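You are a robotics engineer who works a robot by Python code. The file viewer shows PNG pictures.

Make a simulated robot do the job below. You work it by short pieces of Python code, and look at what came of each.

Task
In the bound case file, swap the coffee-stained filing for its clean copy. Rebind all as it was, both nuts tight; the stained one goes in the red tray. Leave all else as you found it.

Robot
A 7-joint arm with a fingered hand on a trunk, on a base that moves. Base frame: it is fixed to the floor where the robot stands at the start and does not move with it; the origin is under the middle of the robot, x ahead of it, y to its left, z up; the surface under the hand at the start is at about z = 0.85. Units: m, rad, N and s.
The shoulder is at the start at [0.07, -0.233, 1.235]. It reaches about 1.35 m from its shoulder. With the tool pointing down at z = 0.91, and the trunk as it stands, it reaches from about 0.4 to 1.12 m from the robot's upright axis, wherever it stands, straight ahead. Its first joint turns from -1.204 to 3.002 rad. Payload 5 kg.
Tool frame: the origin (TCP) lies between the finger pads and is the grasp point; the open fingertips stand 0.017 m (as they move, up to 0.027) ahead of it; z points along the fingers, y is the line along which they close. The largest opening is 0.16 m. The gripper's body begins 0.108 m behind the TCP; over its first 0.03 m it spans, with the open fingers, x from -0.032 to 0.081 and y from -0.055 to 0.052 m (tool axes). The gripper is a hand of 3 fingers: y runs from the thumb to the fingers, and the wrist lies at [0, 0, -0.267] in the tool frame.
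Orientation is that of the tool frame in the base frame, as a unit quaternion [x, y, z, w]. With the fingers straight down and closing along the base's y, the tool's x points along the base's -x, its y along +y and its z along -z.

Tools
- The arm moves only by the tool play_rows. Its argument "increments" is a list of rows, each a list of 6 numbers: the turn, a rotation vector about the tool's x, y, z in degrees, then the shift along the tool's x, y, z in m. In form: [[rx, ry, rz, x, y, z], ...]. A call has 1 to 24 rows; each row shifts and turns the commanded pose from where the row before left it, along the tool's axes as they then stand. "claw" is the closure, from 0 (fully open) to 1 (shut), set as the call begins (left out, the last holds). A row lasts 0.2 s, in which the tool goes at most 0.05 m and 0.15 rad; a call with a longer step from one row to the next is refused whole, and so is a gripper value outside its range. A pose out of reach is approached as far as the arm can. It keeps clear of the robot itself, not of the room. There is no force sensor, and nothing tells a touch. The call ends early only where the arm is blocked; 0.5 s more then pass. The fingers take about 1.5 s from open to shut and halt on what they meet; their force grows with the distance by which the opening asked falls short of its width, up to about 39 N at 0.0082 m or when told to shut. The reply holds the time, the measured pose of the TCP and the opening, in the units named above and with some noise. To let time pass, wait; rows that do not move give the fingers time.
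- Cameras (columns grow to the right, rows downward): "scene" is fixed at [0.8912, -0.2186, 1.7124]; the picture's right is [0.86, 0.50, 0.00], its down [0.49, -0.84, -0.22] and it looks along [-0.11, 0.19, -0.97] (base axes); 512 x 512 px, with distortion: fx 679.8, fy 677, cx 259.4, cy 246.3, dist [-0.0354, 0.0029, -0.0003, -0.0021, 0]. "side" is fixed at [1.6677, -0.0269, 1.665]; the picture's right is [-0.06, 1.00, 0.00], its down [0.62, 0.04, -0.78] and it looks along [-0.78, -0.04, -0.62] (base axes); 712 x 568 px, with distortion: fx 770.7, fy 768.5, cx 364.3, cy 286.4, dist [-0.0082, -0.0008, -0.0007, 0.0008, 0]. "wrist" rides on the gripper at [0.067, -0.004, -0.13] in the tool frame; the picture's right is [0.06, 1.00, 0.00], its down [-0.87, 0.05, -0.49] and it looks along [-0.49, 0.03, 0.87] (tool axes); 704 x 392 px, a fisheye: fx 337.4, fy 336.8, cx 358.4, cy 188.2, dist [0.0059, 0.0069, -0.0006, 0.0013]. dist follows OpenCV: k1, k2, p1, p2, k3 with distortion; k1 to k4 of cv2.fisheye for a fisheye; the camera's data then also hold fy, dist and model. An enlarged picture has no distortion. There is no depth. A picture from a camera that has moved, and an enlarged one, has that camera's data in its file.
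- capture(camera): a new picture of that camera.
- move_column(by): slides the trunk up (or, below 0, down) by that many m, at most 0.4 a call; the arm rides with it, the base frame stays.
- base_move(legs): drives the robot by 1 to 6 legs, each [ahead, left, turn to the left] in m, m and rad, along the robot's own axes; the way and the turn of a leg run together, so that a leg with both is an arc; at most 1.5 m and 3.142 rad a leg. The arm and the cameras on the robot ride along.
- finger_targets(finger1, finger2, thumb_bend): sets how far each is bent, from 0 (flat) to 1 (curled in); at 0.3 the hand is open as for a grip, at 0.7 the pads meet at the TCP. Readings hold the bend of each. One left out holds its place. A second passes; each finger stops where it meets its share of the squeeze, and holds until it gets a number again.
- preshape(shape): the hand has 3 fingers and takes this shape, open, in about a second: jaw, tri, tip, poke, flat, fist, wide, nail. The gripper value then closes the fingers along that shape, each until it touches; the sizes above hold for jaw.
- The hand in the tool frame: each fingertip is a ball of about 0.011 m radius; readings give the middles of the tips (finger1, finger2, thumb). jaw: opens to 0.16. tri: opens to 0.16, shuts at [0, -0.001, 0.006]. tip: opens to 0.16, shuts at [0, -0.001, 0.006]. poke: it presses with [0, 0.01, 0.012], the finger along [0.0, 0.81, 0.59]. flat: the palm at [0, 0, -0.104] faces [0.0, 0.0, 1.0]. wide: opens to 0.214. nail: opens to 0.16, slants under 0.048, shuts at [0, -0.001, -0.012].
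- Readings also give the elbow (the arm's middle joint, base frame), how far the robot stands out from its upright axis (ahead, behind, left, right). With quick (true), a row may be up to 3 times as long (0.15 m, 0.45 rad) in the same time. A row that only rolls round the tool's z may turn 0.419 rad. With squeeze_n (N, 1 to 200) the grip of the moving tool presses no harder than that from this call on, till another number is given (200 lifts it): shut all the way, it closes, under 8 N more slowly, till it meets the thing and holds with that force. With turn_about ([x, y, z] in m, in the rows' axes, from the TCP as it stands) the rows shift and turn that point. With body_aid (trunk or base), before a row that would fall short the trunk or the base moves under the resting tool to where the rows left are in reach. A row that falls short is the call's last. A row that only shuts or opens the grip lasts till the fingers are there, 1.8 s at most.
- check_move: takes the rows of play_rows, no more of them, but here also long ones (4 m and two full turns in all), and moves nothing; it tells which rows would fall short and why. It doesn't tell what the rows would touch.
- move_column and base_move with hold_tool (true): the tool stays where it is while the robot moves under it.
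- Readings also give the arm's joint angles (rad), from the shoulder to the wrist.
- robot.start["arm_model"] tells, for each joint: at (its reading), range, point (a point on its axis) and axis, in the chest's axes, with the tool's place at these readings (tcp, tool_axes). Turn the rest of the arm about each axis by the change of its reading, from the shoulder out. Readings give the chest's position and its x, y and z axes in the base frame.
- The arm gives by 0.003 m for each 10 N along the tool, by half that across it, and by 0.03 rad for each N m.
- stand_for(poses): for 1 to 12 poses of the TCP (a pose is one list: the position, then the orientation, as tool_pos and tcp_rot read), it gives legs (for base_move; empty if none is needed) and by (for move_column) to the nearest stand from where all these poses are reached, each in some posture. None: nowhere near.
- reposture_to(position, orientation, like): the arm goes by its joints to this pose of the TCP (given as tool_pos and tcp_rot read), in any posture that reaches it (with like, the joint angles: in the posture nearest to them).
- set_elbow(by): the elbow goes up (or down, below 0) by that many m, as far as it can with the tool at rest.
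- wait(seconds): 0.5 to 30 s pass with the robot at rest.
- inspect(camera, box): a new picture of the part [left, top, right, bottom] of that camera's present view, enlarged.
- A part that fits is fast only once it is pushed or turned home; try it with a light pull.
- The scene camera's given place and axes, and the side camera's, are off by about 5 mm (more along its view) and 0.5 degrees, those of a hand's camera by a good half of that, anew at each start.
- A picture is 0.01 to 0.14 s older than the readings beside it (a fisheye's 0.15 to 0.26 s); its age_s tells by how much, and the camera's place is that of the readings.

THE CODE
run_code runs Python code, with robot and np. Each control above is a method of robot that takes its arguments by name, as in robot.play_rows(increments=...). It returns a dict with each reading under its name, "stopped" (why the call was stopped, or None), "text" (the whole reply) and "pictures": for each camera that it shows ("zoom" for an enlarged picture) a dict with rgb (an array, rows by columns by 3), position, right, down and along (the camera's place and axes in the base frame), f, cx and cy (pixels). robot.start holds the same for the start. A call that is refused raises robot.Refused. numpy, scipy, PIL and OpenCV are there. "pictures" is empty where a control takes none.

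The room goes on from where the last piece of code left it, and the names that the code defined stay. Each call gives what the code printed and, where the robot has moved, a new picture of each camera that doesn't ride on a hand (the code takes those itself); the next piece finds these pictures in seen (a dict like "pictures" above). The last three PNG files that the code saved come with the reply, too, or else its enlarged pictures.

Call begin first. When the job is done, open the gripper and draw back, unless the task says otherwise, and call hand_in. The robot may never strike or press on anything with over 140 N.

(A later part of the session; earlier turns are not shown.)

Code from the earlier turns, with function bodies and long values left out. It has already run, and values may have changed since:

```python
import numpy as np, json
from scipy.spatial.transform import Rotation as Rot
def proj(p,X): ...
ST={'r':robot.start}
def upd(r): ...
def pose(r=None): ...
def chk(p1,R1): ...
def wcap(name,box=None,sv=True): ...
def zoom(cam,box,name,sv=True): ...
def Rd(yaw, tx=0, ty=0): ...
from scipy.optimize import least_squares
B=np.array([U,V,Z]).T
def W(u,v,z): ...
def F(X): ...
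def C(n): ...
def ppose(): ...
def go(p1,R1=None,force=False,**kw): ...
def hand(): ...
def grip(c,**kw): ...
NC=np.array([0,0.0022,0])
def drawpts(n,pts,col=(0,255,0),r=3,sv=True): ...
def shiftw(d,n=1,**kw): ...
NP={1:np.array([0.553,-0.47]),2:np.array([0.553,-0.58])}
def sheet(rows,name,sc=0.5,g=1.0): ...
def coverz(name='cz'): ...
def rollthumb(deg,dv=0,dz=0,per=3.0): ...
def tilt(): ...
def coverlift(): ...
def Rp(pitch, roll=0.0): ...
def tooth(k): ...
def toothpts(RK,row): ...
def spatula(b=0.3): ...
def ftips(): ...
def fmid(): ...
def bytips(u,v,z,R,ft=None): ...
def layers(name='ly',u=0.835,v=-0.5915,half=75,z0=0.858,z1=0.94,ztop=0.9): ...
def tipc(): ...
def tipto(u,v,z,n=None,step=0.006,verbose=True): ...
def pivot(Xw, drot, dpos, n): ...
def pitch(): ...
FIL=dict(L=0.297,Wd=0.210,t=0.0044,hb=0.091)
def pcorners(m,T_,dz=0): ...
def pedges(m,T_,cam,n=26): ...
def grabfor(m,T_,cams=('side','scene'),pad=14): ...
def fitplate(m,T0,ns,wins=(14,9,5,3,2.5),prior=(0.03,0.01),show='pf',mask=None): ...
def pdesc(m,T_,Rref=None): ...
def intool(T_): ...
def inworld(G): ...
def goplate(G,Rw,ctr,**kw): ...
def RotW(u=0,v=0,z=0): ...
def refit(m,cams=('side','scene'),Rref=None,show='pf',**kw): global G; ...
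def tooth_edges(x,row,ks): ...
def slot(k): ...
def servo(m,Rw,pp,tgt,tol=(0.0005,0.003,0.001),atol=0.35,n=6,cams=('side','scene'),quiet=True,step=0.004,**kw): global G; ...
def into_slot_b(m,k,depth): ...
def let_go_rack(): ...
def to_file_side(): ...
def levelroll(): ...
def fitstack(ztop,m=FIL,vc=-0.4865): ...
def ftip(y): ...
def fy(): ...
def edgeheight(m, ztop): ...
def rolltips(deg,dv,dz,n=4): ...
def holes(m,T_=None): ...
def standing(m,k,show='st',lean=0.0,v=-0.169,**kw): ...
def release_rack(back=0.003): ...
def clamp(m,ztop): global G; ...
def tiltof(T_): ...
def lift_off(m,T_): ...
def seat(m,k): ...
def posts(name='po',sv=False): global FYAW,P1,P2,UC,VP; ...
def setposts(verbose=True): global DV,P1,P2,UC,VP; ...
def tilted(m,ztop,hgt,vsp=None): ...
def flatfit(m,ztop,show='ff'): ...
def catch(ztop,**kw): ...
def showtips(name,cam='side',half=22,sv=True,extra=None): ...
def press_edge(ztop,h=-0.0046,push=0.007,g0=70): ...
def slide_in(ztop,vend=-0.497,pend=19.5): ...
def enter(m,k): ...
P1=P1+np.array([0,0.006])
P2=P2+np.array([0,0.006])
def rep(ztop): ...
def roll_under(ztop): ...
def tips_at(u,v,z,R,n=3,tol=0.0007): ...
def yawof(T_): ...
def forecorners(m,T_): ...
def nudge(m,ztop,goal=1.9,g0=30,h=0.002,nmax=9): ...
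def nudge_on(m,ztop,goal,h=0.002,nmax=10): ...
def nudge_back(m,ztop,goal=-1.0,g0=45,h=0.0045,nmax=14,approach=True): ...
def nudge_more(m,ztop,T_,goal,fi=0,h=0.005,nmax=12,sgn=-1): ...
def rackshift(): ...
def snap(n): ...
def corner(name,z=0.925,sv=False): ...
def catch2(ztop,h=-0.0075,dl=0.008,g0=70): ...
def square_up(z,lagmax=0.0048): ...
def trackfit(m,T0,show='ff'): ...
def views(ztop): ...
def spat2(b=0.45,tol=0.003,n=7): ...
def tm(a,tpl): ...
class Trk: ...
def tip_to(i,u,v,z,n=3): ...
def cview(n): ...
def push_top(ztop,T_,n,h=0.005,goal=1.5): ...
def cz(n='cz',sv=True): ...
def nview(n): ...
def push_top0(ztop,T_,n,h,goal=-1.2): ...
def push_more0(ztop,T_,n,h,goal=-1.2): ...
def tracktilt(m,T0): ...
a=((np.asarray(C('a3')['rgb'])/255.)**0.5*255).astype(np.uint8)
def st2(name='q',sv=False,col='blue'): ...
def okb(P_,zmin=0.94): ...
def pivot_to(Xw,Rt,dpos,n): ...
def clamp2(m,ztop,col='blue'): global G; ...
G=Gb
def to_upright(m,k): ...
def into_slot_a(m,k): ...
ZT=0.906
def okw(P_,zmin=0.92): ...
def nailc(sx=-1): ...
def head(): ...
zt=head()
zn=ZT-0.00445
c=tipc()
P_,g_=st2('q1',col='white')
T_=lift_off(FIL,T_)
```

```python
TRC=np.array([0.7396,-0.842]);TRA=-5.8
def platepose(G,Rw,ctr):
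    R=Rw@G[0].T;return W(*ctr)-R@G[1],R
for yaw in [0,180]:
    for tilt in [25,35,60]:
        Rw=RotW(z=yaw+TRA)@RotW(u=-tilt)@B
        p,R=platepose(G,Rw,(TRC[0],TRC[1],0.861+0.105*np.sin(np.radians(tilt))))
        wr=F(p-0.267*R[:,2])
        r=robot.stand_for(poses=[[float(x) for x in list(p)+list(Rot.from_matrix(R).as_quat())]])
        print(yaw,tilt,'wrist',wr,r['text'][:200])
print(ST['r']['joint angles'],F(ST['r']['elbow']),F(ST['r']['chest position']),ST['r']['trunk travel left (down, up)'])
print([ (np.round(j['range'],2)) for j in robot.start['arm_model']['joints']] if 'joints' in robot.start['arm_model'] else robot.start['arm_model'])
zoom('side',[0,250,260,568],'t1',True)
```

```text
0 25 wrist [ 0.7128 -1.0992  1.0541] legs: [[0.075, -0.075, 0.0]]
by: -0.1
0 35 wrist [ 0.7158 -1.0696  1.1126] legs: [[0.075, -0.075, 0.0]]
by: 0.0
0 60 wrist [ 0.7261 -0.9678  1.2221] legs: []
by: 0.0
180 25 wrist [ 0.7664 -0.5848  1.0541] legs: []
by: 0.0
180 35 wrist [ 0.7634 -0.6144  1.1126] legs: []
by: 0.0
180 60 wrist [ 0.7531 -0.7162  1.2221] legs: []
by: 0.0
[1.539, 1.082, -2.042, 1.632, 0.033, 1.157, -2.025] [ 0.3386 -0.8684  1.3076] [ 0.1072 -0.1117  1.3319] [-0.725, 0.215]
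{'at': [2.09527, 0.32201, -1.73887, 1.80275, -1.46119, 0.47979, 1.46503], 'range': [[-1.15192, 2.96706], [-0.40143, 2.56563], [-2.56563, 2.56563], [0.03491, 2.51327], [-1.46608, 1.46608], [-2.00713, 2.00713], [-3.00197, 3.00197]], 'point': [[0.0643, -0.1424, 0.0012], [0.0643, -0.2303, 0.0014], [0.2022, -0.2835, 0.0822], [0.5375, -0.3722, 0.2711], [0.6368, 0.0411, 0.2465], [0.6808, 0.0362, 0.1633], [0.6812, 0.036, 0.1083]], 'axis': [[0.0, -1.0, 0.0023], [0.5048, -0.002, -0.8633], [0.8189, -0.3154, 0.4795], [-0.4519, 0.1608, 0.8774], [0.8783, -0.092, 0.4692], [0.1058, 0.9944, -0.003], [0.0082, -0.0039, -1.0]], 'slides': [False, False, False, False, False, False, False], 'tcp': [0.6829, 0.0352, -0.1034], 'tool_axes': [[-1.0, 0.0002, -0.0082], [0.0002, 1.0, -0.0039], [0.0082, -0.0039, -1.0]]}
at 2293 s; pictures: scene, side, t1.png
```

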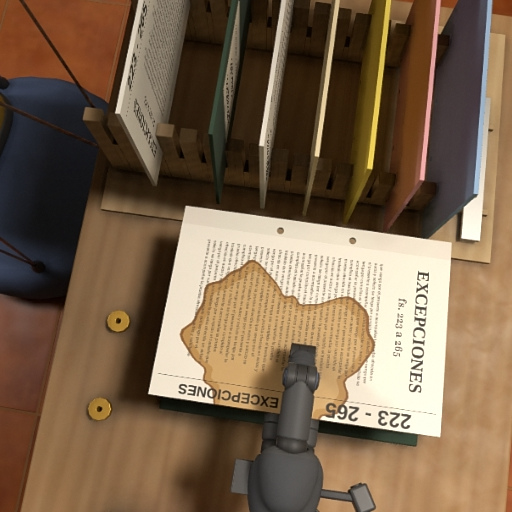

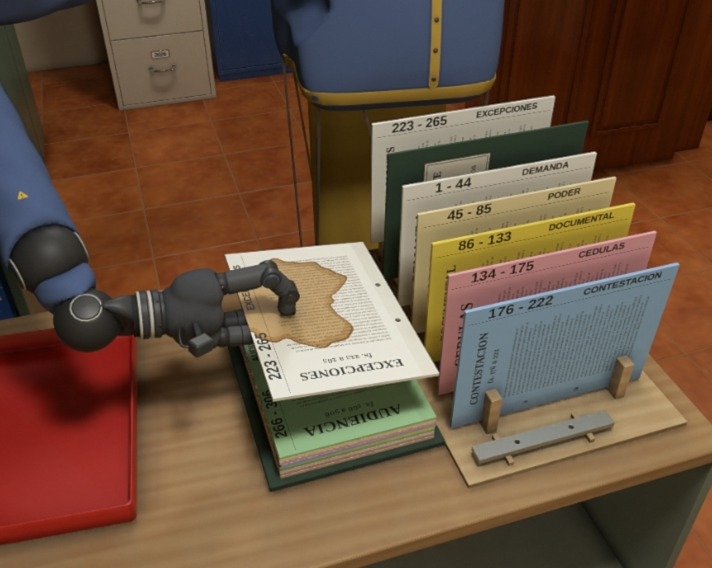

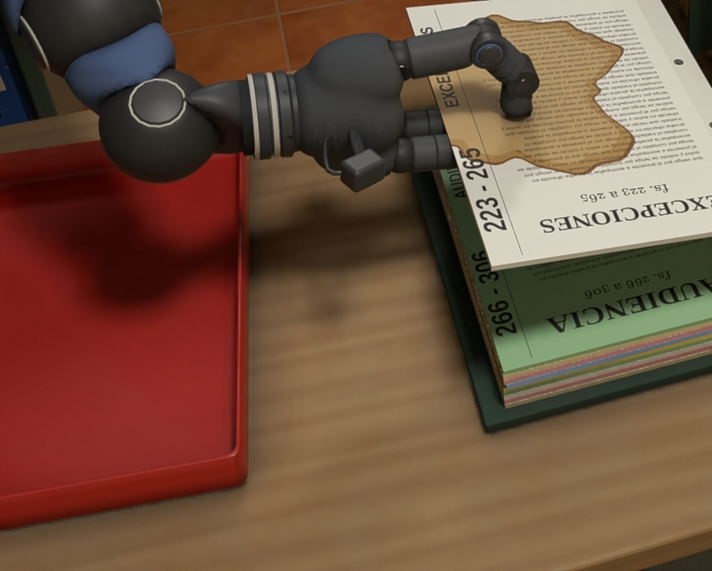

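```python
def Rs(yaw,tilt): return RotW(z=yaw)@RotW(u=-tilt)@B
def info():
    print('tool',F(pose()[0]),'q',ST['r']['joint angles'],'elbow',F(ST['r']['elbow']),'gap',ST['r']['finger_gap'])
goplate(G,Rs(0,7),(0.7745,-0.50,1.06),step=0.02,verbose=False)
goplate(G,Rs(0,50),(0.7745,-0.52,1.11),step=0.02,astep=0.09,verbose=False)
goplate(G,Rs(0,90),(0.765,-0.56,1.11),step=0.02,astep=0.09,verbose=False);info()
goplate(G,Rs(-90,90),(0.76,-0.59,1.10),step=0.02,astep=0.1,verbose=False);info()
goplate(G,Rs(-180+TRA,90),(0.755,-0.63,1.09),step=0.02,astep=0.1,verbose=False);info()
goplate(G,Rs(-180+TRA,60),(0.745,-0.76,1.04),step=0.02,astep=0.08,verbose=False);info()
goplate(G,Rs(-180+TRA,32),(TRC[0]+0.001,TRC[1]+0.0,0.985),step=0.02,astep=0.08,verbose=False);info()
a=np.radians(TRA);eu=np.array([np.cos(a),np.sin(a)]);ev=np.array([-np.sin(a),np.cos(a)])
def traypts(z=0.887,ins=0.0):
    L,Wd=0.3455/2-ins,0.257/2-ins;o=[]
    for s in np.linspace(-1,1,13):
        for q in [(s*L,Wd),(s*L,-Wd),(L,s*Wd),(-L,s*Wd)]:o.append(W(*(TRC+q[0]*eu+q[1]*ev),z))
    return o
zoom('side',[0,250,260,568],'t1',False);drawpts('t1',traypts()+list(pcorners(FIL,inworld(G))),r=2)
wcap('t2',None,False);drawpts('t2',traypts()+list(pcorners(FIL,inworld(G))),r=2)
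```

```text
tool [ 0.7668 -0.5376  1.139 ] q [2.286, 0.745, -2.244, 1.916, -1.274, 0.401, -2.251] elbow [ 0.4099 -0.7602  1.6017] gap 0.0343
tool [ 0.7822 -0.593   1.1325] q [2.248, 0.789, -2.246, 1.815, -1.319, 0.408, -0.827] elbow [ 0.4023 -0.7747  1.5743] gap 0.0344
tool [ 0.75   -0.6501  1.118 ] q [2.241, 0.92, -2.229, 1.831, -1.368, 0.356, 0.745] elbow [ 0.3564 -0.8178  1.5447] gap 0.0345
tool [ 0.7452 -0.7625  1.0763] q [2.241, 0.745, -2.471, 1.829, -1.45, 0.017, 0.817] elbow [ 0.4198 -0.7673  1.5787] gap 0.0346
Traceback (most recent call last):
  File "code189", line 11, in <module>
    goplate(G,Rs(-180+TRA,32),(TRC[0]+0.001,TRC[1]+0.0,0.985),step=0.02,astep=0.08,verbose=False);info()
    ~~~~~~~^^^^^^^^^^^^^^^^^^^^^^^^^^^^^^^^^^^^^^^^^^^^^^^^^^^^^^^^^^^^^^^^^^^^^^^^^^^^^^^^^^^^^^
  File "code76", line 6, in goplate
    R=Rw@G[0].T;return go(W(*ctr)-R@G[1],R,**kw)
                       ~~^^^^^^^^^^^^^^^^^^^^^^^
  File "code19", line 7, in go
    if not t.startswith('every'):raise RuntimeError('not in reach: '+t)
                                 ^^^^^^^^^^^^^^^^^^^^^^^^^^^^^^^^^^^^^^
RuntimeError: not in reach: would fall short: row 1 (row 1: joint 3, 5 at its end (1 is at the shoulder); short by 0.053 m and 0.297 rad; another posture of the arm reaches the last pose; with body_aid the robot looks for a place from which the rows are in reach)
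fingertips at the last pose, as now bent (base frame): [[0.98, -0.5, 0.983], [1.009, -0.492, 0.983], [0.988, -0.474, 1.025]]
at 2311 s; pictures: scene, side
```

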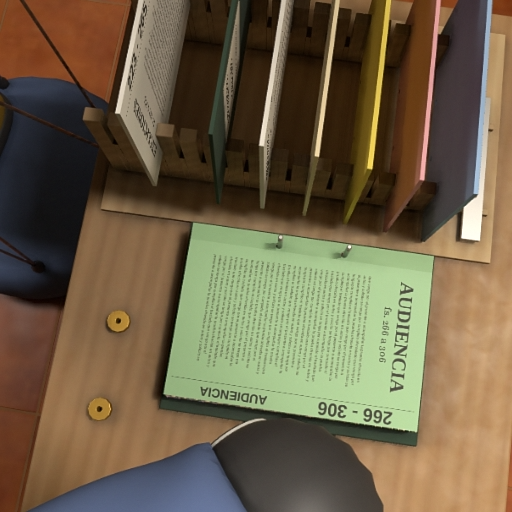

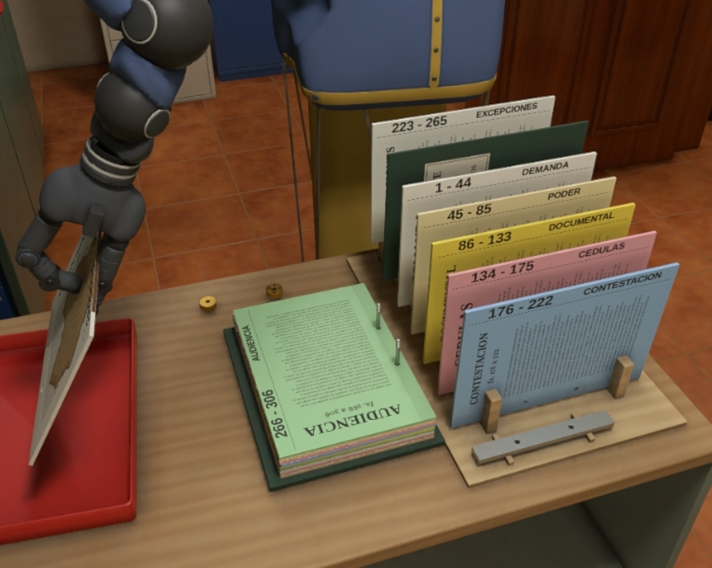

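```python
AM=robot.start['arm_model']
def fkc(q):
    R=np.eye(3);t=np.zeros(3);pts=[]
    for i in range(7):
        ax=np.array(AM['axis'][i]);ax=ax/np.linalg.norm(ax);p=np.array(AM['point'][i]);Ri=Rot.from_rotvec(ax*(q[i]-AM['at'][i])).as_matrix()
        pts.append(R@p+t);t=R@(p-Ri@p)+t;R=R@Ri
    return R@np.array(AM['tcp'])+t,R@np.array(AM['tool_axes']).T,pts
def fkw(q,dz=0,dxy=(0,0)):
    Cp=np.array(ST['r']['chest position'])+W(dxy[0],dxy[1],dz);Ca=np.array(ST['r']['chest axes']).T
    p,R,pts=fkc(q);return Cp+Ca@p,Ca@R,[Cp+Ca@x for x in pts]
q0=np.array(ST['r']['joint angles']);p,R,pts=fkw(q0);print(F(p),F(pose()[0]),np.round(np.degrees(Rot.from_matrix(R@pose()[1].T).as_rotvec()),2),F(pts[3]))
RG=np.array(AM['range'])
def ik(p1,R1,q3,qi,dz=0,dxy=(0,0)):
    def rs(x):
        q=np.r_[x[:2],q3,x[2:]];p,R,_=fkw(q,dz,dxy);return np.r_[(p-p1)*10,Rot.from_matrix(R@R1.T).as_rotvec()]
    s=least_squares(rs,np.r_[qi[:2],qi[3:]]);q=np.r_[s.x[:2],q3,s.x[2:]];return q,np.linalg.norm(s.fun)
for tilt,zc in [(32,0.985),(22,0.90)]:
  p1,R1=platepose(G,Rs(-180+TRA,tilt),(TRC[0],TRC[1],zc))
  for dz in [0.1,0,-0.15]:
    qi=q0.copy()
    for q3 in np.arange(-2.5,-0.4,0.3):
        q,e=ik(p1,R1,q3,qi,dz);qi=q;mg=np.minimum(q-RG[:,0],RG[:,1]-q).min()
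        print(tilt,dz,np.round(q,2),'err %.3f margin %.2f'%(e,mg),'elbow',np.round(F(fkw(q,dz)[2][3]),2))
```

```text
[ 0.7412 -0.7593  1.0813] [ 0.7452 -0.7625  1.0763] [-0.1  -0.39  0.11] [ 0.4197 -0.769   1.576 ]
32 0.1 [ 1.82  0.58 -2.5   1.66 -1.62 -0.4   1.09] err 0.000 margin -0.16 elbow [ 0.55 -0.72  1.52]
32 0.1 [ 1.67  0.7  -2.2   1.62 -1.84 -0.56  1.08] err 0.000 margin -0.37 elbow [ 0.52 -0.76  1.45]
32 0.1 [ 1.49  0.76 -1.9   1.58 -2.04 -0.7   1.1 ] err 0.000 margin -0.57 elbow [ 0.49 -0.78  1.39]
32 0.1 [ 1.3   0.78 -1.6   1.54 -2.26 -0.83  1.17] err 0.000 margin -0.79 elbow [ 0.47 -0.78  1.32]
32 0.1 [ 1.12  0.75 -1.3   1.5  -2.53 -0.95  1.31] err 0.000 margin -1.06 elbow [ 0.46 -0.77  1.25]
32 0.1 [ 0.93  0.67 -1.    1.46 -2.93 -1.05  1.59] err 0.000 margin -1.47 elbow [ 0.45 -0.73  1.17]
32 0.1 [ 0.75  0.54 -0.7   1.47 -3.47 -1.03  2.01] err 0.000 margin -2.00 elbow [ 0.44 -0.68  1.09]
32 0.1 [ 0.61  0.38 -0.4   1.53 -3.93 -0.88  2.3 ] err 0.000 margin -2.46 elbow [ 0.43 -0.6   1.02]
32 0 [ 1.97  0.61 -2.5   1.74 -1.69 -0.34  1.04] err 0.000 margin -0.22 elbow [ 0.52 -0.73  1.49]
32 0 [ 1.82  0.73 -2.2   1.71 -1.91 -0.49  1.04] err 0.000 margin -0.45 elbow [ 0.5  -0.77  1.42]
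32 0 [ 1.63  0.8  -1.9   1.67 -2.12 -0.61  1.08] err 0.000 margin -0.65 elbow [ 0.48 -0.79  1.35]
32 0 [ 1.44  0.81 -1.6   1.64 -2.33 -0.72  1.15] err 0.000 margin -0.87 elbow [ 0.47 -0.8   1.28]
32 0 [ 1.24  0.79 -1.3   1.61 -2.58 -0.82  1.27] err 0.000 margin -1.12 elbow [ 0.47 -0.78  1.21]
32 0 [ 1.05  0.71 -1.    1.58 -2.92 -0.9   1.48] err 0.000 margin -1.45 elbow [ 0.47 -0.75  1.13]
32 0 [ 0.88  0.59 -0.7   1.58 -3.34 -0.9   1.77] err 0.000 margin -1.88 elbow [ 0.47 -0.7   1.05]
32 0 [ 0.74  0.41 -0.4   1.62 -3.78 -0.79  2.04] err 0.000 margin -2.32 elbow [ 0.47 -0.62  0.97]
32 -0.15 [ 2.2   0.62 -2.5   1.79 -1.76 -0.23  0.91] err 0.000 margin -0.30 elbow [ 0.47 -0.72  1.44]
32 -0.15 [ 2.04  0.75 -2.2   1.76 -1.99 -0.37  0.93] err 0.000 margin -0.53 elbow [ 0.46 -0.77  1.36]
32 -0.15 [ 1.85  0.81 -1.9   1.73 -2.2  -0.48  0.97] err 0.000 margin -0.73 elbow [ 0.46 -0.8   1.29]
32 -0.15 [ 1.65  0.83 -1.6   1.7  -2.41 -0.58  1.04] err 0.000 margin -0.94 elbow [ 0.47 -0.8   1.22]
32 -0.15 [ 1.45  0.81 -1.3   1.68 -2.64 -0.67  1.14] err 0.000 margin -1.17 elbow [ 0.48 -0.79  1.14]
32 -0.15 [ 1.26  0.74 -1.    1.66 -2.92 -0.73  1.3 ] err 0.000 margin -1.46 elbow [ 0.49 -0.77  1.07]
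32 -0.15 [ 1.09  0.62 -0.7   1.65 -3.28 -0.74  1.53] err 0.000 margin -1.81 elbow [ 0.51 -0.72  0.99]
32 -0.15 [ 0.95  0.44 -0.4   1.68 -3.67 -0.66  1.75] err 0.000 margin -2.21 elbow [ 0.53 -0.65  0.91]
22 0.1 [ 1.59  0.47 -2.5   1.47 -1.71 -0.5   1.22] err 0.000 margin -0.24 elbow [ 0.6  -0.67  1.41]
22 0.1 [ 1.45  0.58 -2.2   1.43 -1.92 -0.69  1.23] err 0.000 margin -0.46 elbow [ 0.56 -0.71  1.35]
22 0.1 [ 1.3   0.64 -1.9   1.38 -2.15 -0.86  1.28] err 0.000 margin -0.68 elbow [ 0.53 -0.73  1.29]
22 0.1 [ 1.12  0.64 -1.6   1.31 -2.43 -1.03  1.43] err 0.000 margin -0.96 elbow [ 0.5  -0.72  1.23]
22 0.1 [ 0.94  0.59 -1.3   1.24 -2.88 -1.16  1.77] err 0.000 margin -1.41 elbow [ 0.48 -0.7   1.16]
22 0.1 [ 0.75  0.53 -1.    1.26 -3.53 -1.14  2.34] err 0.000 margin -2.06 elbow [ 0.44 -0.66  1.08]
22 0.1 [ 0.58  0.44 -0.7   1.34 -3.97 -0.97  2.65] err 0.000 margin -2.50 elbow [ 0.4  -0.62  1.02]
22 0.1 [ 0.47  0.3  -0.4   1.41 -4.28 -0.75  2.77] err 0.000 margin -2.82 elbow [ 0.38 -0.54  0.97]
22 0 [ 1.75  0.51 -2.5   1.61 -1.78 -0.45  1.22] err 0.000 margin -0.32 elbow [ 0.58 -0.69  1.39]
22 0 [ 1.6   0.63 -2.2   1.57 -2.02 -0.62  1.24] err 0.000 margin -0.55 elbow [ 0.55 -0.73  1.32]
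22 0 [ 1.42  0.69 -1.9   1.53 -2.25 -0.77  1.31] err 0.000 margin -0.79 elbow [ 0.52 -0.75  1.25]
22 0 [ 1.24  0.7  -1.6   1.48 -2.52 -0.9   1.44] err 0.000 margin -1.06 elbow [ 0.5  -0.75  1.18]
22 0 [ 1.05  0.67 -1.3   1.44 -2.88 -0.99  1.69] err 0.000 margin -1.42 elbow [ 0.48 -0.73  1.11]
22 0 [ 0.85  0.6  -1.    1.44 -3.34 -1.    2.04] err 0.000 margin -1.88 elbow [ 0.46 -0.7   1.03]
22 0 [ 0.68  0.49 -0.7   1.49 -3.78 -0.89  2.34] err 0.000 margin -2.31 elbow [ 0.43 -0.65  0.96]
22 0 [ 0.55  0.33 -0.4   1.55 -4.13 -0.71  2.5 ] err 0.000 margin -2.66 elbow [ 0.41 -0.57  0.9 ]
22 -0.15 [ 1.98  0.55 -2.5   1.75 -1.86 -0.36  1.13] err 0.000 margin -0.39 elbow [ 0.54 -0.7   1.35]
22 -0.15 [ 1.82  0.68 -2.2   1.71 -2.11 -0.51  1.16] err 0.000 margin -0.64 elbow [ 0.52 -0.75  1.28]
22 -0.15 [ 1.64  0.74 -1.9   1.68 -2.34 -0.63  1.23] err 0.000 margin -0.87 elbow [ 0.5  -0.77  1.2 ]
22 -0.15 [ 1.44  0.76 -1.6   1.65 -2.59 -0.73  1.35] err 0.000 margin -1.12 elbow [ 0.49 -0.78  1.13]
22 -0.15 [ 1.24  0.73 -1.3   1.63 -2.88 -0.8   1.51] err 0.000 margin -1.41 elbow [ 0.49 -0.76  1.05]
22 -0.15 [ 1.04  0.66 -1.    1.62 -3.22 -0.82  1.74] err 0.000 margin -1.76 elbow [ 0.48 -0.73  0.97]
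22 -0.15 [ 0.87  0.55 -0.7   1.64 -3.6  -0.76  1.97] err 0.000 margin -2.13 elbow [ 0.48 -0.68  0.89]
22 -0.15 [ 0.73  0.37 -0.4   1.68 -3.97 -0.62  2.14] err 0.000 margin -2.50 elbow [ 0.47 -0.6   0.81]
at 2311 s; pictures: none, as the robot has not moved
```

```python
a=np.radians(TRA);eu=np.array([np.cos(a),np.sin(a)]);ev=np.array([-np.sin(a),np.cos(a)])
def traypts(z=0.887,ins=0.0):
    L,Wd=0.3455/2-ins,0.257/2-ins;o=[]
    for s in np.linspace(-1,1,13):
        for q in [(s*L,Wd),(s*L,-Wd),(L,s*Wd),(-L,s*Wd)]:o.append(W(*(TRC+q[0]*eu+q[1]*ev),z))
    return o
def TP(s,z,x=0.0): return np.r_[TRC+s*ev+x*eu,z]
def spinepose(tilt,s,z):
    Rw=Rs(-180+TRA,tilt);ctr=W(*TP(s,z))-Rw@np.array([0,FIL['Wd']/2,-FIL['t']]);return Rw,F(ctr)
for tilt in [45,52,58]:
  for z in [0.92,0.858]:
    Rw,ctr=spinepose(tilt,-0.108,z);p1,R1=platepose(G,Rw,ctr)
    print(tilt,z,np.round(ik(p1,R1,-2.5,q0)[0],2),chk(p1,R1)[:60])
def Rt(pitch): return RotW(z=-180+TRA)@Rp(pitch)
for pt,s,z in [(52,0.01,1.0),(52,0.05,0.97),(55,0.085,0.92),(70,0.099,0.87)]:
    R1=Rt(pt);p1=W(*TP(s,z))-R1@fmid();print(pt,s,z,np.round(ik(p1,R1,-2.5,q0)[0],2))
Rw,ctr=spinepose(58,-0.10,0.925);goplate(G,Rw,ctr,step=0.015);info()
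zoom('side',[0,250,260,568],'t1',False);drawpts('t1',traypts()+list(pcorners(FIL,inworld(G))),r=2)
wcap('t2',None,False);drawpts('t2',traypts()+list(pcorners(FIL,inworld(G))),r=2)
```

```text
45 0.92 [ 2.1   0.77 -2.5   1.72 -1.53 -0.27  0.79] would fall short: row 1 (row 1: joint 3, 5 at its end (1 is 
45 0.858 [ 2.    0.76 -2.5   1.69 -1.47 -0.31  0.82] every row is in reach
fingertips at the last pose, as now be
52 0.92 [ 2.15  0.84 -2.5   1.69 -1.46 -0.19  0.67] every row is in reach
fingertips at the last pose, as now be
52 0.858 [ 2.06  0.83 -2.5   1.67 -1.4  -0.24  0.7 ] every row is in reach
fingertips at the last pose, as now be
58 0.92 [ 2.19  0.89 -2.5   1.66 -1.42 -0.12  0.57] every row is in reach
fingertips at the last pose, as now be
58 0.858 [ 2.1   0.88 -2.5   1.64 -1.36 -0.16  0.59] every row is in reach
fingertips at the last pose, as now be
52 0.01 1.0 [ 2.14  0.78 -2.5   1.74 -1.47 -0.18  0.76]
52 0.05 0.97 [ 2.09  0.72 -2.5   1.77 -1.45 -0.17  0.86]
55 0.085 0.92 [ 2.03  0.69 -2.5   1.78 -1.38 -0.16  0.91]
70 0.099 0.87 [ 2.01  0.8  -2.5   1.74 -1.18 -0.05  0.77]
t 2314.1 at [ 0.7322 -0.8926  1.0561] err [ 1.6  0.7 -2.7] deg [ 0.22 -0.06 -0.05] q [2.243, 0.853, -2.567, 1.695, -1.393, -0.087, 0.604] gap 0.0347
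tool [ 0.7322 -0.8926  1.0561] q [2.243, 0.855, -2.567, 1.695, -1.393, -0.087, 0.602] elbow [ 0.38   -0.8053  1.5515] gap 0.0347
at 2314 s; pictures: scene, side, t1.png, t2.png
```

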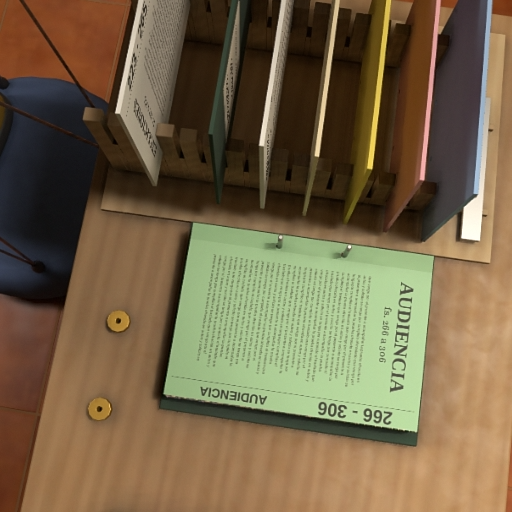

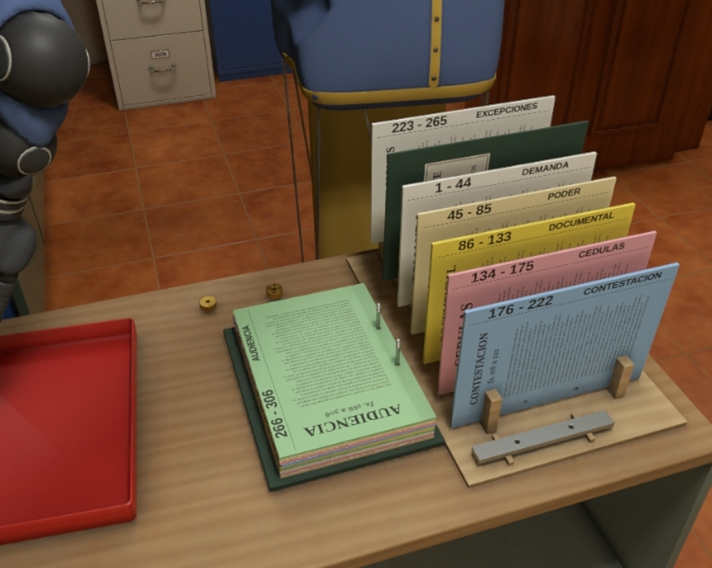

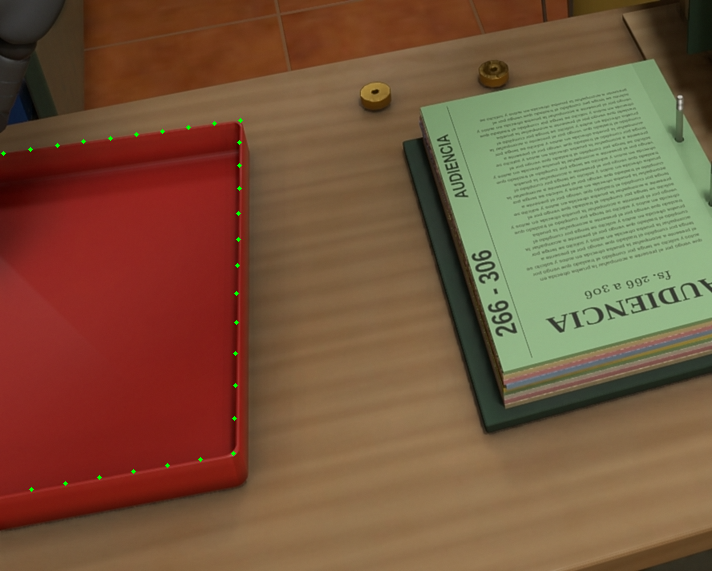

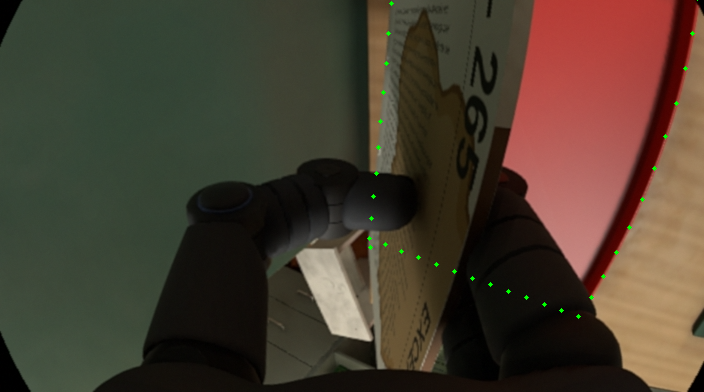

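```python
Rw,ctr=spinepose(53,-0.112,0.885);goplate(G,Rw,ctr,step=0.012);info()
wcap('t2',None,False);drawpts('t2',traypts()+list(pcorners(FIL,inworld(G))),r=2)
Rw,ctr=spinepose(50,-0.117,0.8585);goplate(G,Rw,ctr,step=0.005);info()
T_=inworld(G);print(F(T_[1]+T_[0]@[0,0.105,-0.00445]),TP(-0.117,0.8585))
wcap('t3',None,False);drawpts('t3',traypts()+list(pcorners(FIL,inworld(G))),r=2)
```

```text
t 2316.5 at [ 0.7343 -0.893   1.0089] err [-0.5  0.1 -0.3] deg [-0.1  -0.19  0.03] q [2.149, 0.822, -2.564, 1.696, -1.389, -0.182, 0.681] gap 0.0346
tool [ 0.7343 -0.893   1.0089] q [2.149, 0.822, -2.564, 1.696, -1.389, -0.182, 0.681] elbow [ 0.4108 -0.8001  1.5241] gap 0.0346
t 2319.0 at [ 0.7331 -0.8909  0.9765] err [ 0.8 -0.6  2.2] deg [0.21 0.31 0.05] q [2.087, 0.794, -2.573, 1.7, -1.381, -0.244, 0.747] gap 0.0349
tool [ 0.7331 -0.8909  0.9765] q [2.087, 0.794, -2.571, 1.7, -1.381, -0.244, 0.747] elbow [ 0.4323 -0.7896  1.5066] gap 0.0349
[ 0.7278 -0.9583  0.8566] [ 0.7278 -0.9584  0.8585]
at 2319 s; pictures: scene, side, t2.png, t3.png
```

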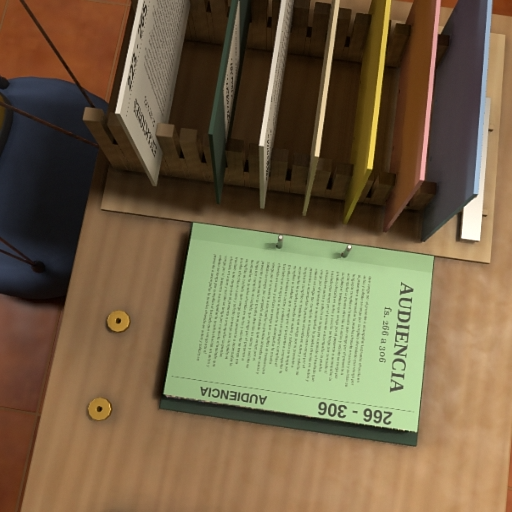

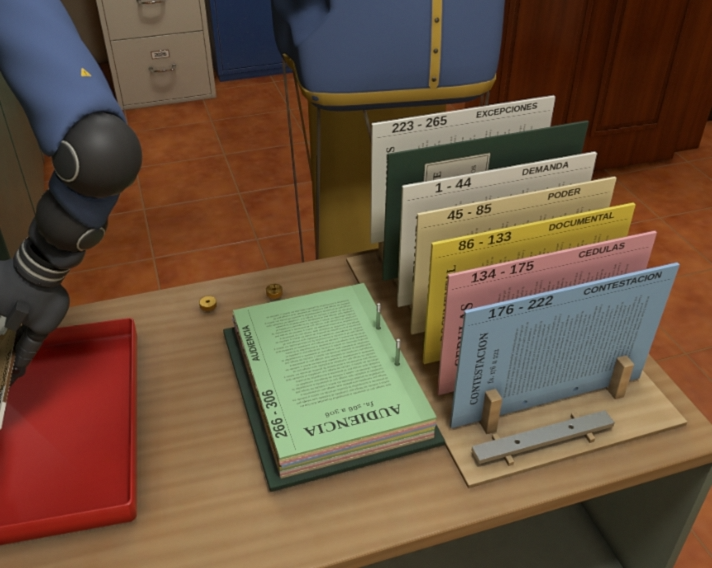

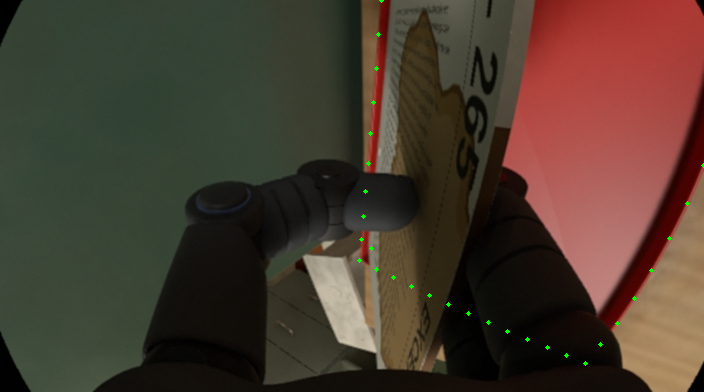

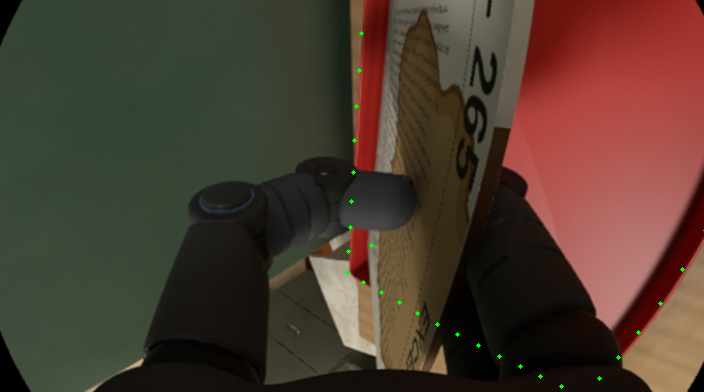

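```python
upd(robot.finger_targets(thumb_bend=0.66));hand()
upd(robot.finger_targets(thumb_bend=0.42));hand()
wcap('w0',None,False)
def tw(s,z,pt,step=0.008):
    R1=Rt(pt);go(W(*TP(s,z))-R1@fmid(),R1,step=step,astep=0.04,verbose=False);print(s,z,pt,tipc(),fy(),ST['r'].get('stopped'))
c=tipc();print('tips s,z',(c[:2]-TRC)@ev,c[2],pitch())
tw(0.0184,0.9815,53);wcap('w1',None,False)
tw(0.043,0.948,53);wcap('w2',None,False)
tw(0.0596,0.909,53);wcap('w3',None,False)
sheet([['w0','w1'],['w2','w3']],'ww',0.8,1.3)
```

```text
fingers gap 0.0389 bend [0.54, 0.54, 0.67] tips [[0.015, 0.033, 0.0204], [-0.0152, 0.0327, 0.0207], [-0.0008, -0.0155, 0.0029]]
fingers gap 0.0836 bend [0.54, 0.54, 0.47] tips [[0.015, 0.033, 0.0204], [-0.0152, 0.0327, 0.0207], [0.0006, -0.0643, 0.0058]]
tips s,z -0.03700655960248389 0.9400819551586239 50.65
0.0184 0.9815 53 [ 0.7439 -0.8263  0.9819] [0.033  0.0327] None
0.043 0.948 53 [ 0.7418 -0.7974  0.9481] [0.033  0.0327] None
0.0596 0.909 53 [ 0.7471 -0.784   0.9088] [0.033  0.0327] None
at 2328 s; pictures: scene, side, ww.png
```

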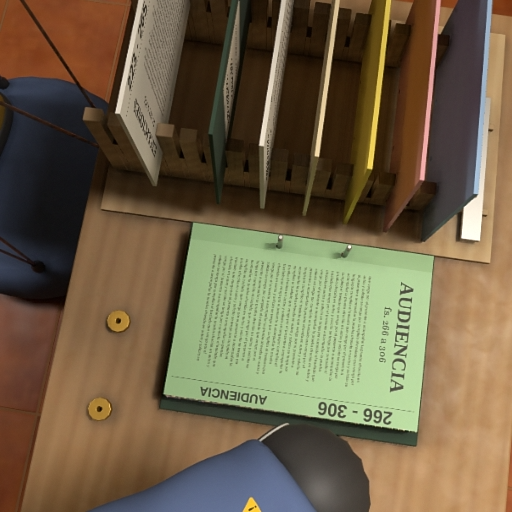

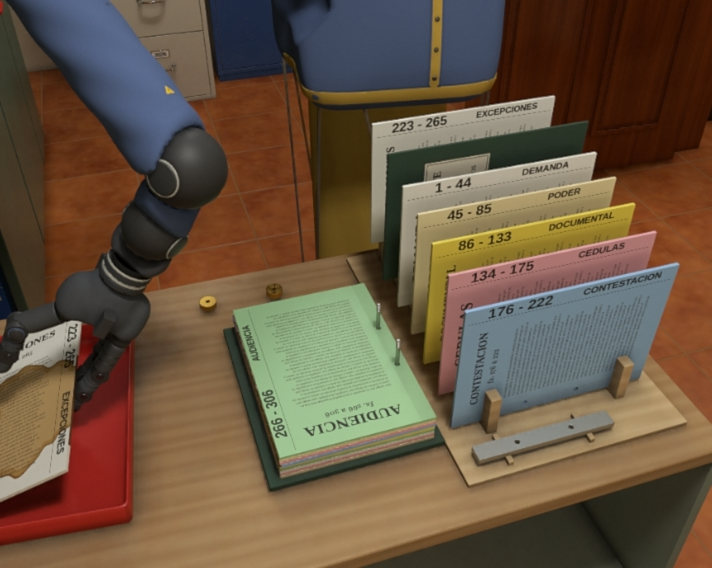

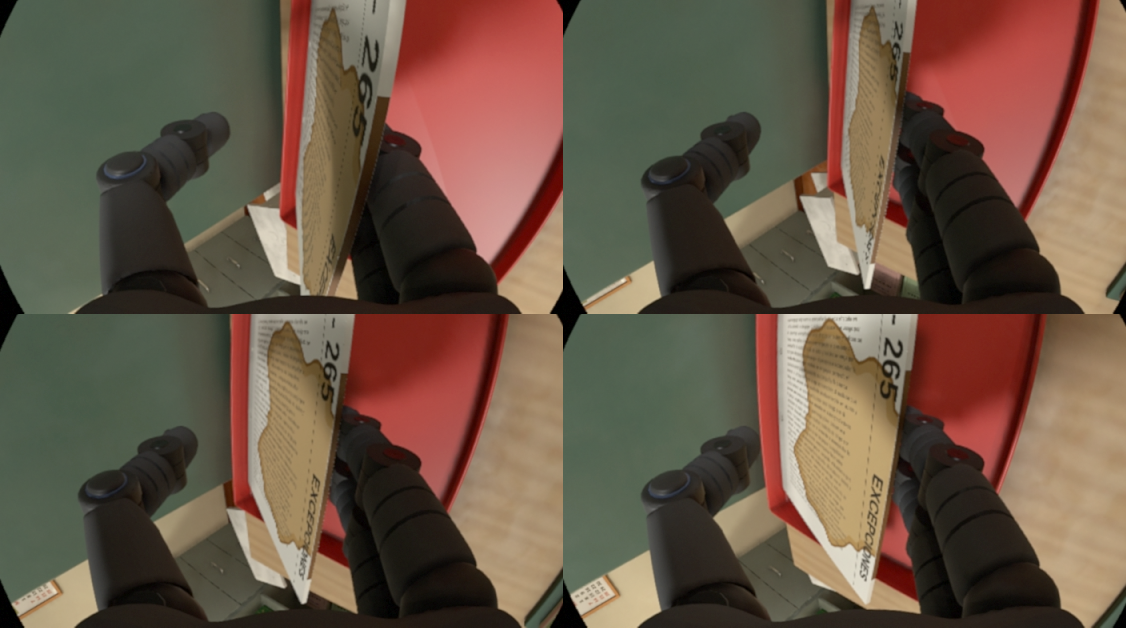

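```python
zoom('side',[0,290,200,550],'t1',False);drawpts('t1',traypts()+[W(*x) for x in ftips()],r=2)
showtips('a1','side',half=40)
```

```text
at 2328 s; pictures: t1.png, a1.png
```

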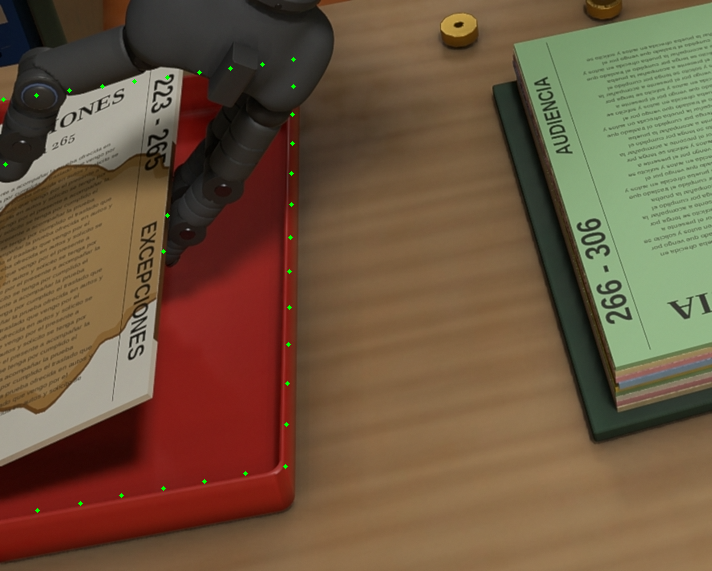

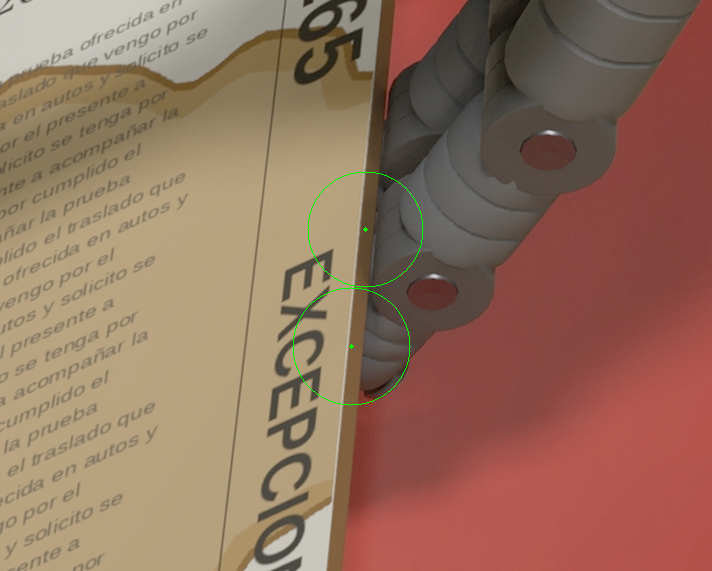

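```python
tw(0.069,0.892,56,0.004);wcap('w0',None,False)
tw(0.079,0.877,62,0.004);wcap('w1',None,False)
tw(0.088,0.874,70,0.003);wcap('w2',None,False);showtips('a1','side',half=40)
tw(0.098,0.874,78,0.003);wcap('w3',None,False);showtips('a2','side',half=40)
sheet([['w0','w1'],['w2','w3']],'ww',0.8,1.3)
```

```text
0.069 0.892 56 [ 0.746  -0.7716  0.8918] [0.033  0.0327] None
0.079 0.877 62 [ 0.7482 -0.7618  0.8787] [0.033  0.0327] None
0.088 0.874 70 [ 0.7492 -0.7564  0.8726] [0.033  0.0327] None
0.098 0.874 78 [ 0.7476 -0.7461  0.8764] [0.0316 0.032 ] None
at 2335 s; pictures: scene, side, a1.png, a2.png, ww.png
```

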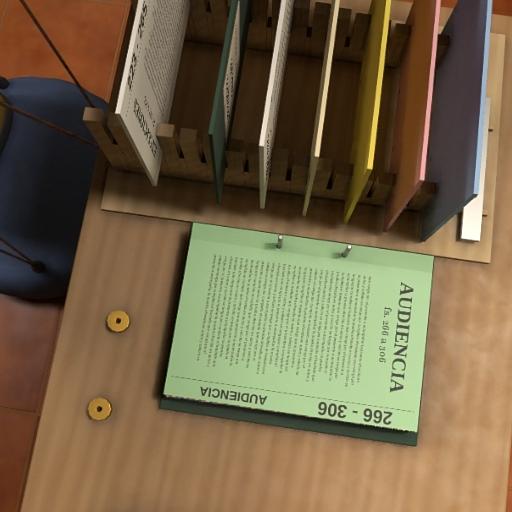

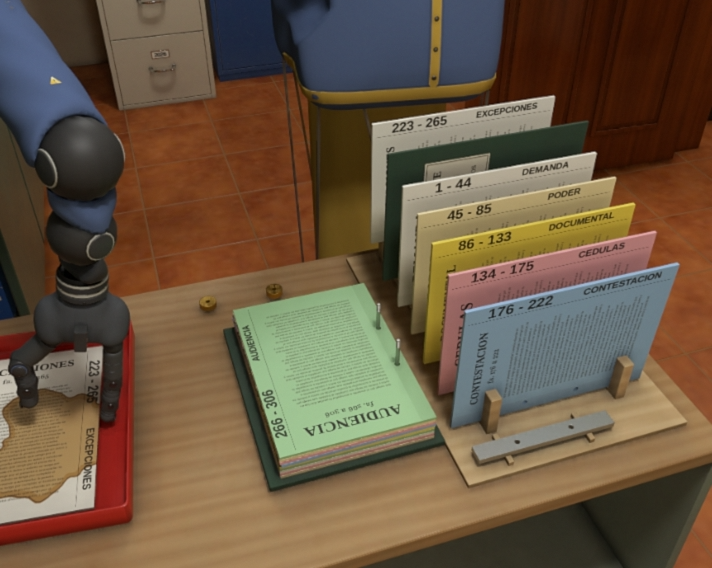

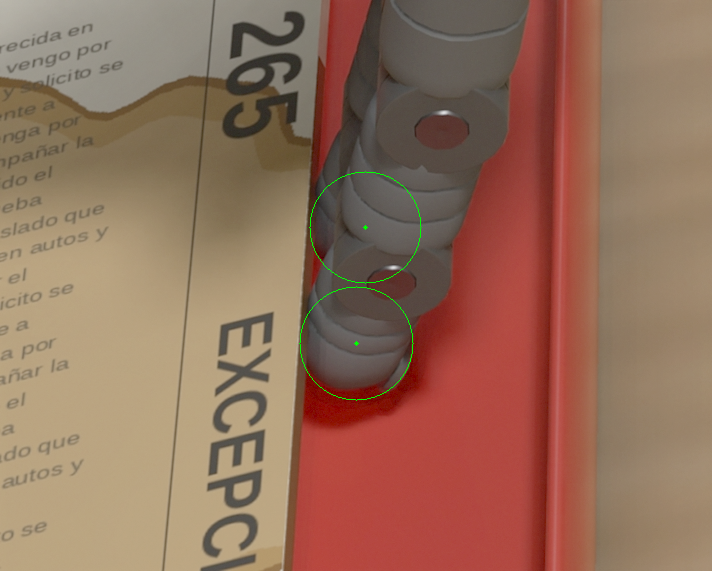

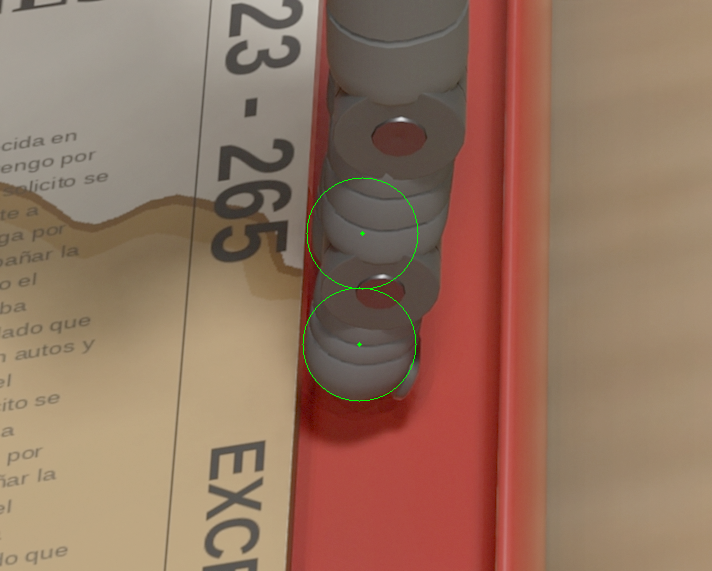

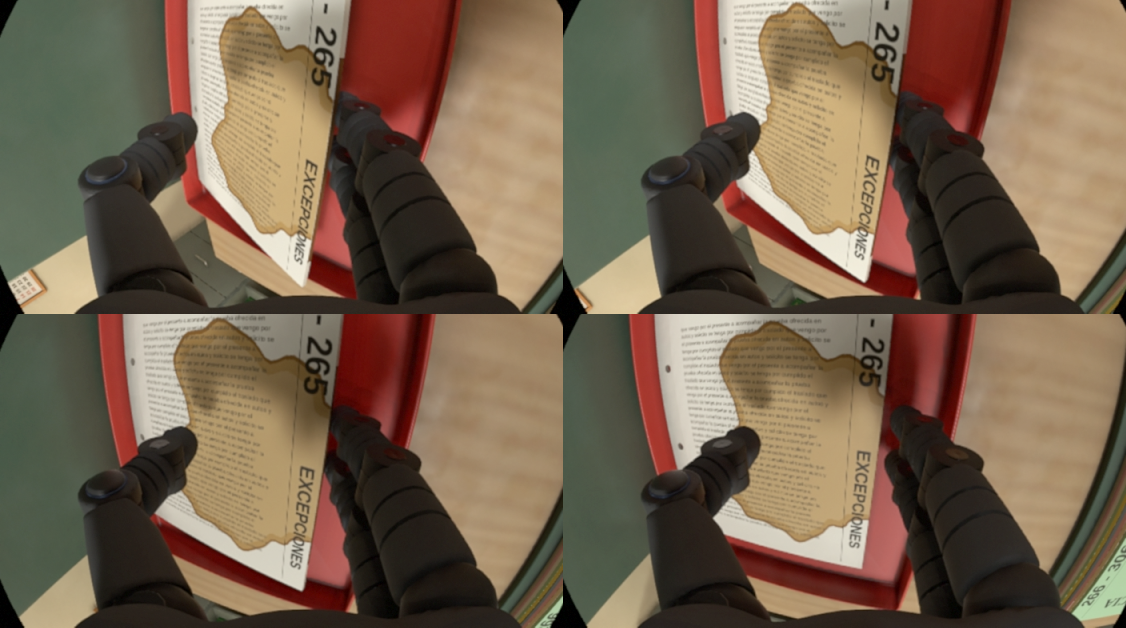

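```python
shiftw([0,0.002,0.03],5);shiftw([0,0,0.09],5)
wcap('t2',None,True)
go(W(0.76,-0.62,1.05),Rd(200),verbose=False);go(W(0.76,-0.50,1.04),Rd(270),verbose=False);info()
upd(robot.preshape(shape='jaw')); grip(0.72); hand()
setposts()
print(NC,NP)
```

```text
tool [ 0.7595 -0.4988  1.039 ] q [2.107, 0.752, -2.183, 1.972, -1.208, 0.257, -0.588] elbow [ 0.4504 -0.765   1.5348] gap 0.0869
jaw gap 0.0436 bend [0.59, 0.59, 0.59] tips [[0.0141, 0.0326, 0.0072], [-0.0149, 0.0336, 0.0059], [0.0008, -0.034, 0.0059]]
jaw gap 0.0436 bend [0.59, 0.59, 0.59] tips [[0.0141, 0.0326, 0.0072], [-0.0149, 0.0336, 0.0059], [0.0008, -0.034, 0.0059]]
posts [[0.7299, -0.3634, 0.95], [0.8183, -0.3525, 0.95]] dist 0.0891400487270849
[0.     0.0022 0.    ] {1: array([ 0.553, -0.47 ]), 2: array([ 0.553, -0.58 ])}
at 2348 s; pictures: scene, side, t2.png
```

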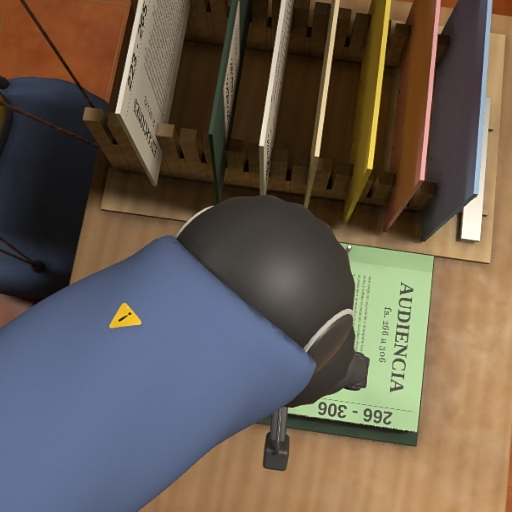

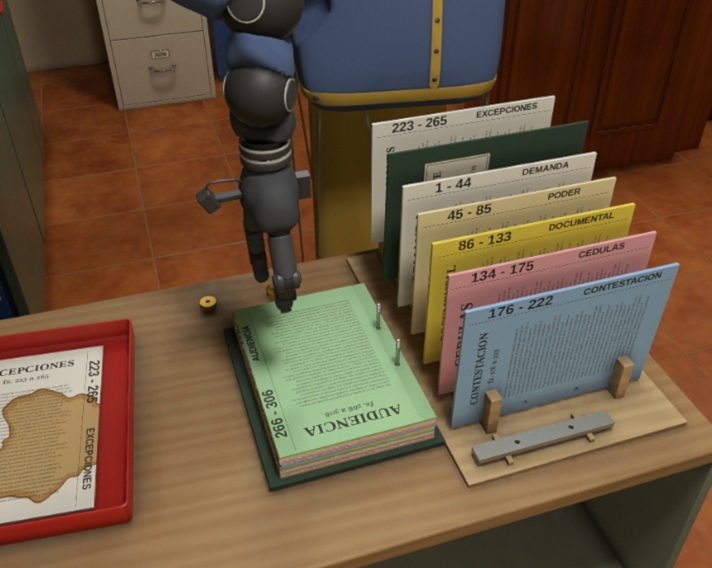

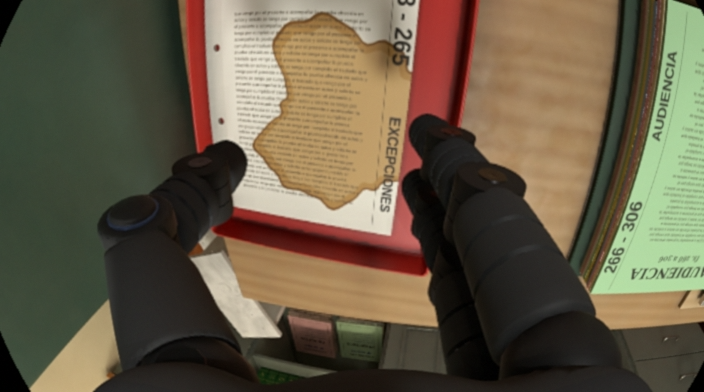

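```python
def setP(a,b):
    global P1,P2,UC,VP,DV
    P1=np.array(a,float);P2=np.array(b,float);UC=(P1[0]+P2[0])/2;VP=(P1[1]+P2[1])/2;DV=VP+0.3956
setP((0.7386,-0.3533),(0.8183,-0.3527))
RPOST=RotW(u=15)@Rd(270);print(np.round(B.T@RPOST,3))
def topost(P,z=0.924):
    X=W(P[0],P[1],z)-RPOST@np.array([0,0.002,0.004])
    go(X+W(0,0,0.06),RPOST,step=0.02,verbose=False);go(X+W(0,0,0.03),RPOST,step=0.01,verbose=False);go(X,RPOST,step=0.008,f=True)
go(W(P2[0],-0.42,1.0),RPOST,step=0.02,verbose=False)
topost(P2);wcap('w0',None,True)
c=proj(C('D0'),W(P2[0],P2[1],0.99))[0];zoom('side',[c[0]-110,c[1]-100,c[0]+110,c[1]+76],'t1',True)
```

```text
[[-0.    -1.     0.   ]
 [-0.966  0.     0.259]
 [-0.259  0.    -0.966]]
t 2361.0 at [ 0.8204 -0.3542  0.9279] err [-0.1  0.4 -0. ] deg [-0.04 -0.   -0.09] n 5 q [1.843, 0.63, -2.101, 1.834, -0.935, 0.25, -0.532] gap 0.0437
at 2361 s; pictures: scene, side, w0.png, t1.png
```

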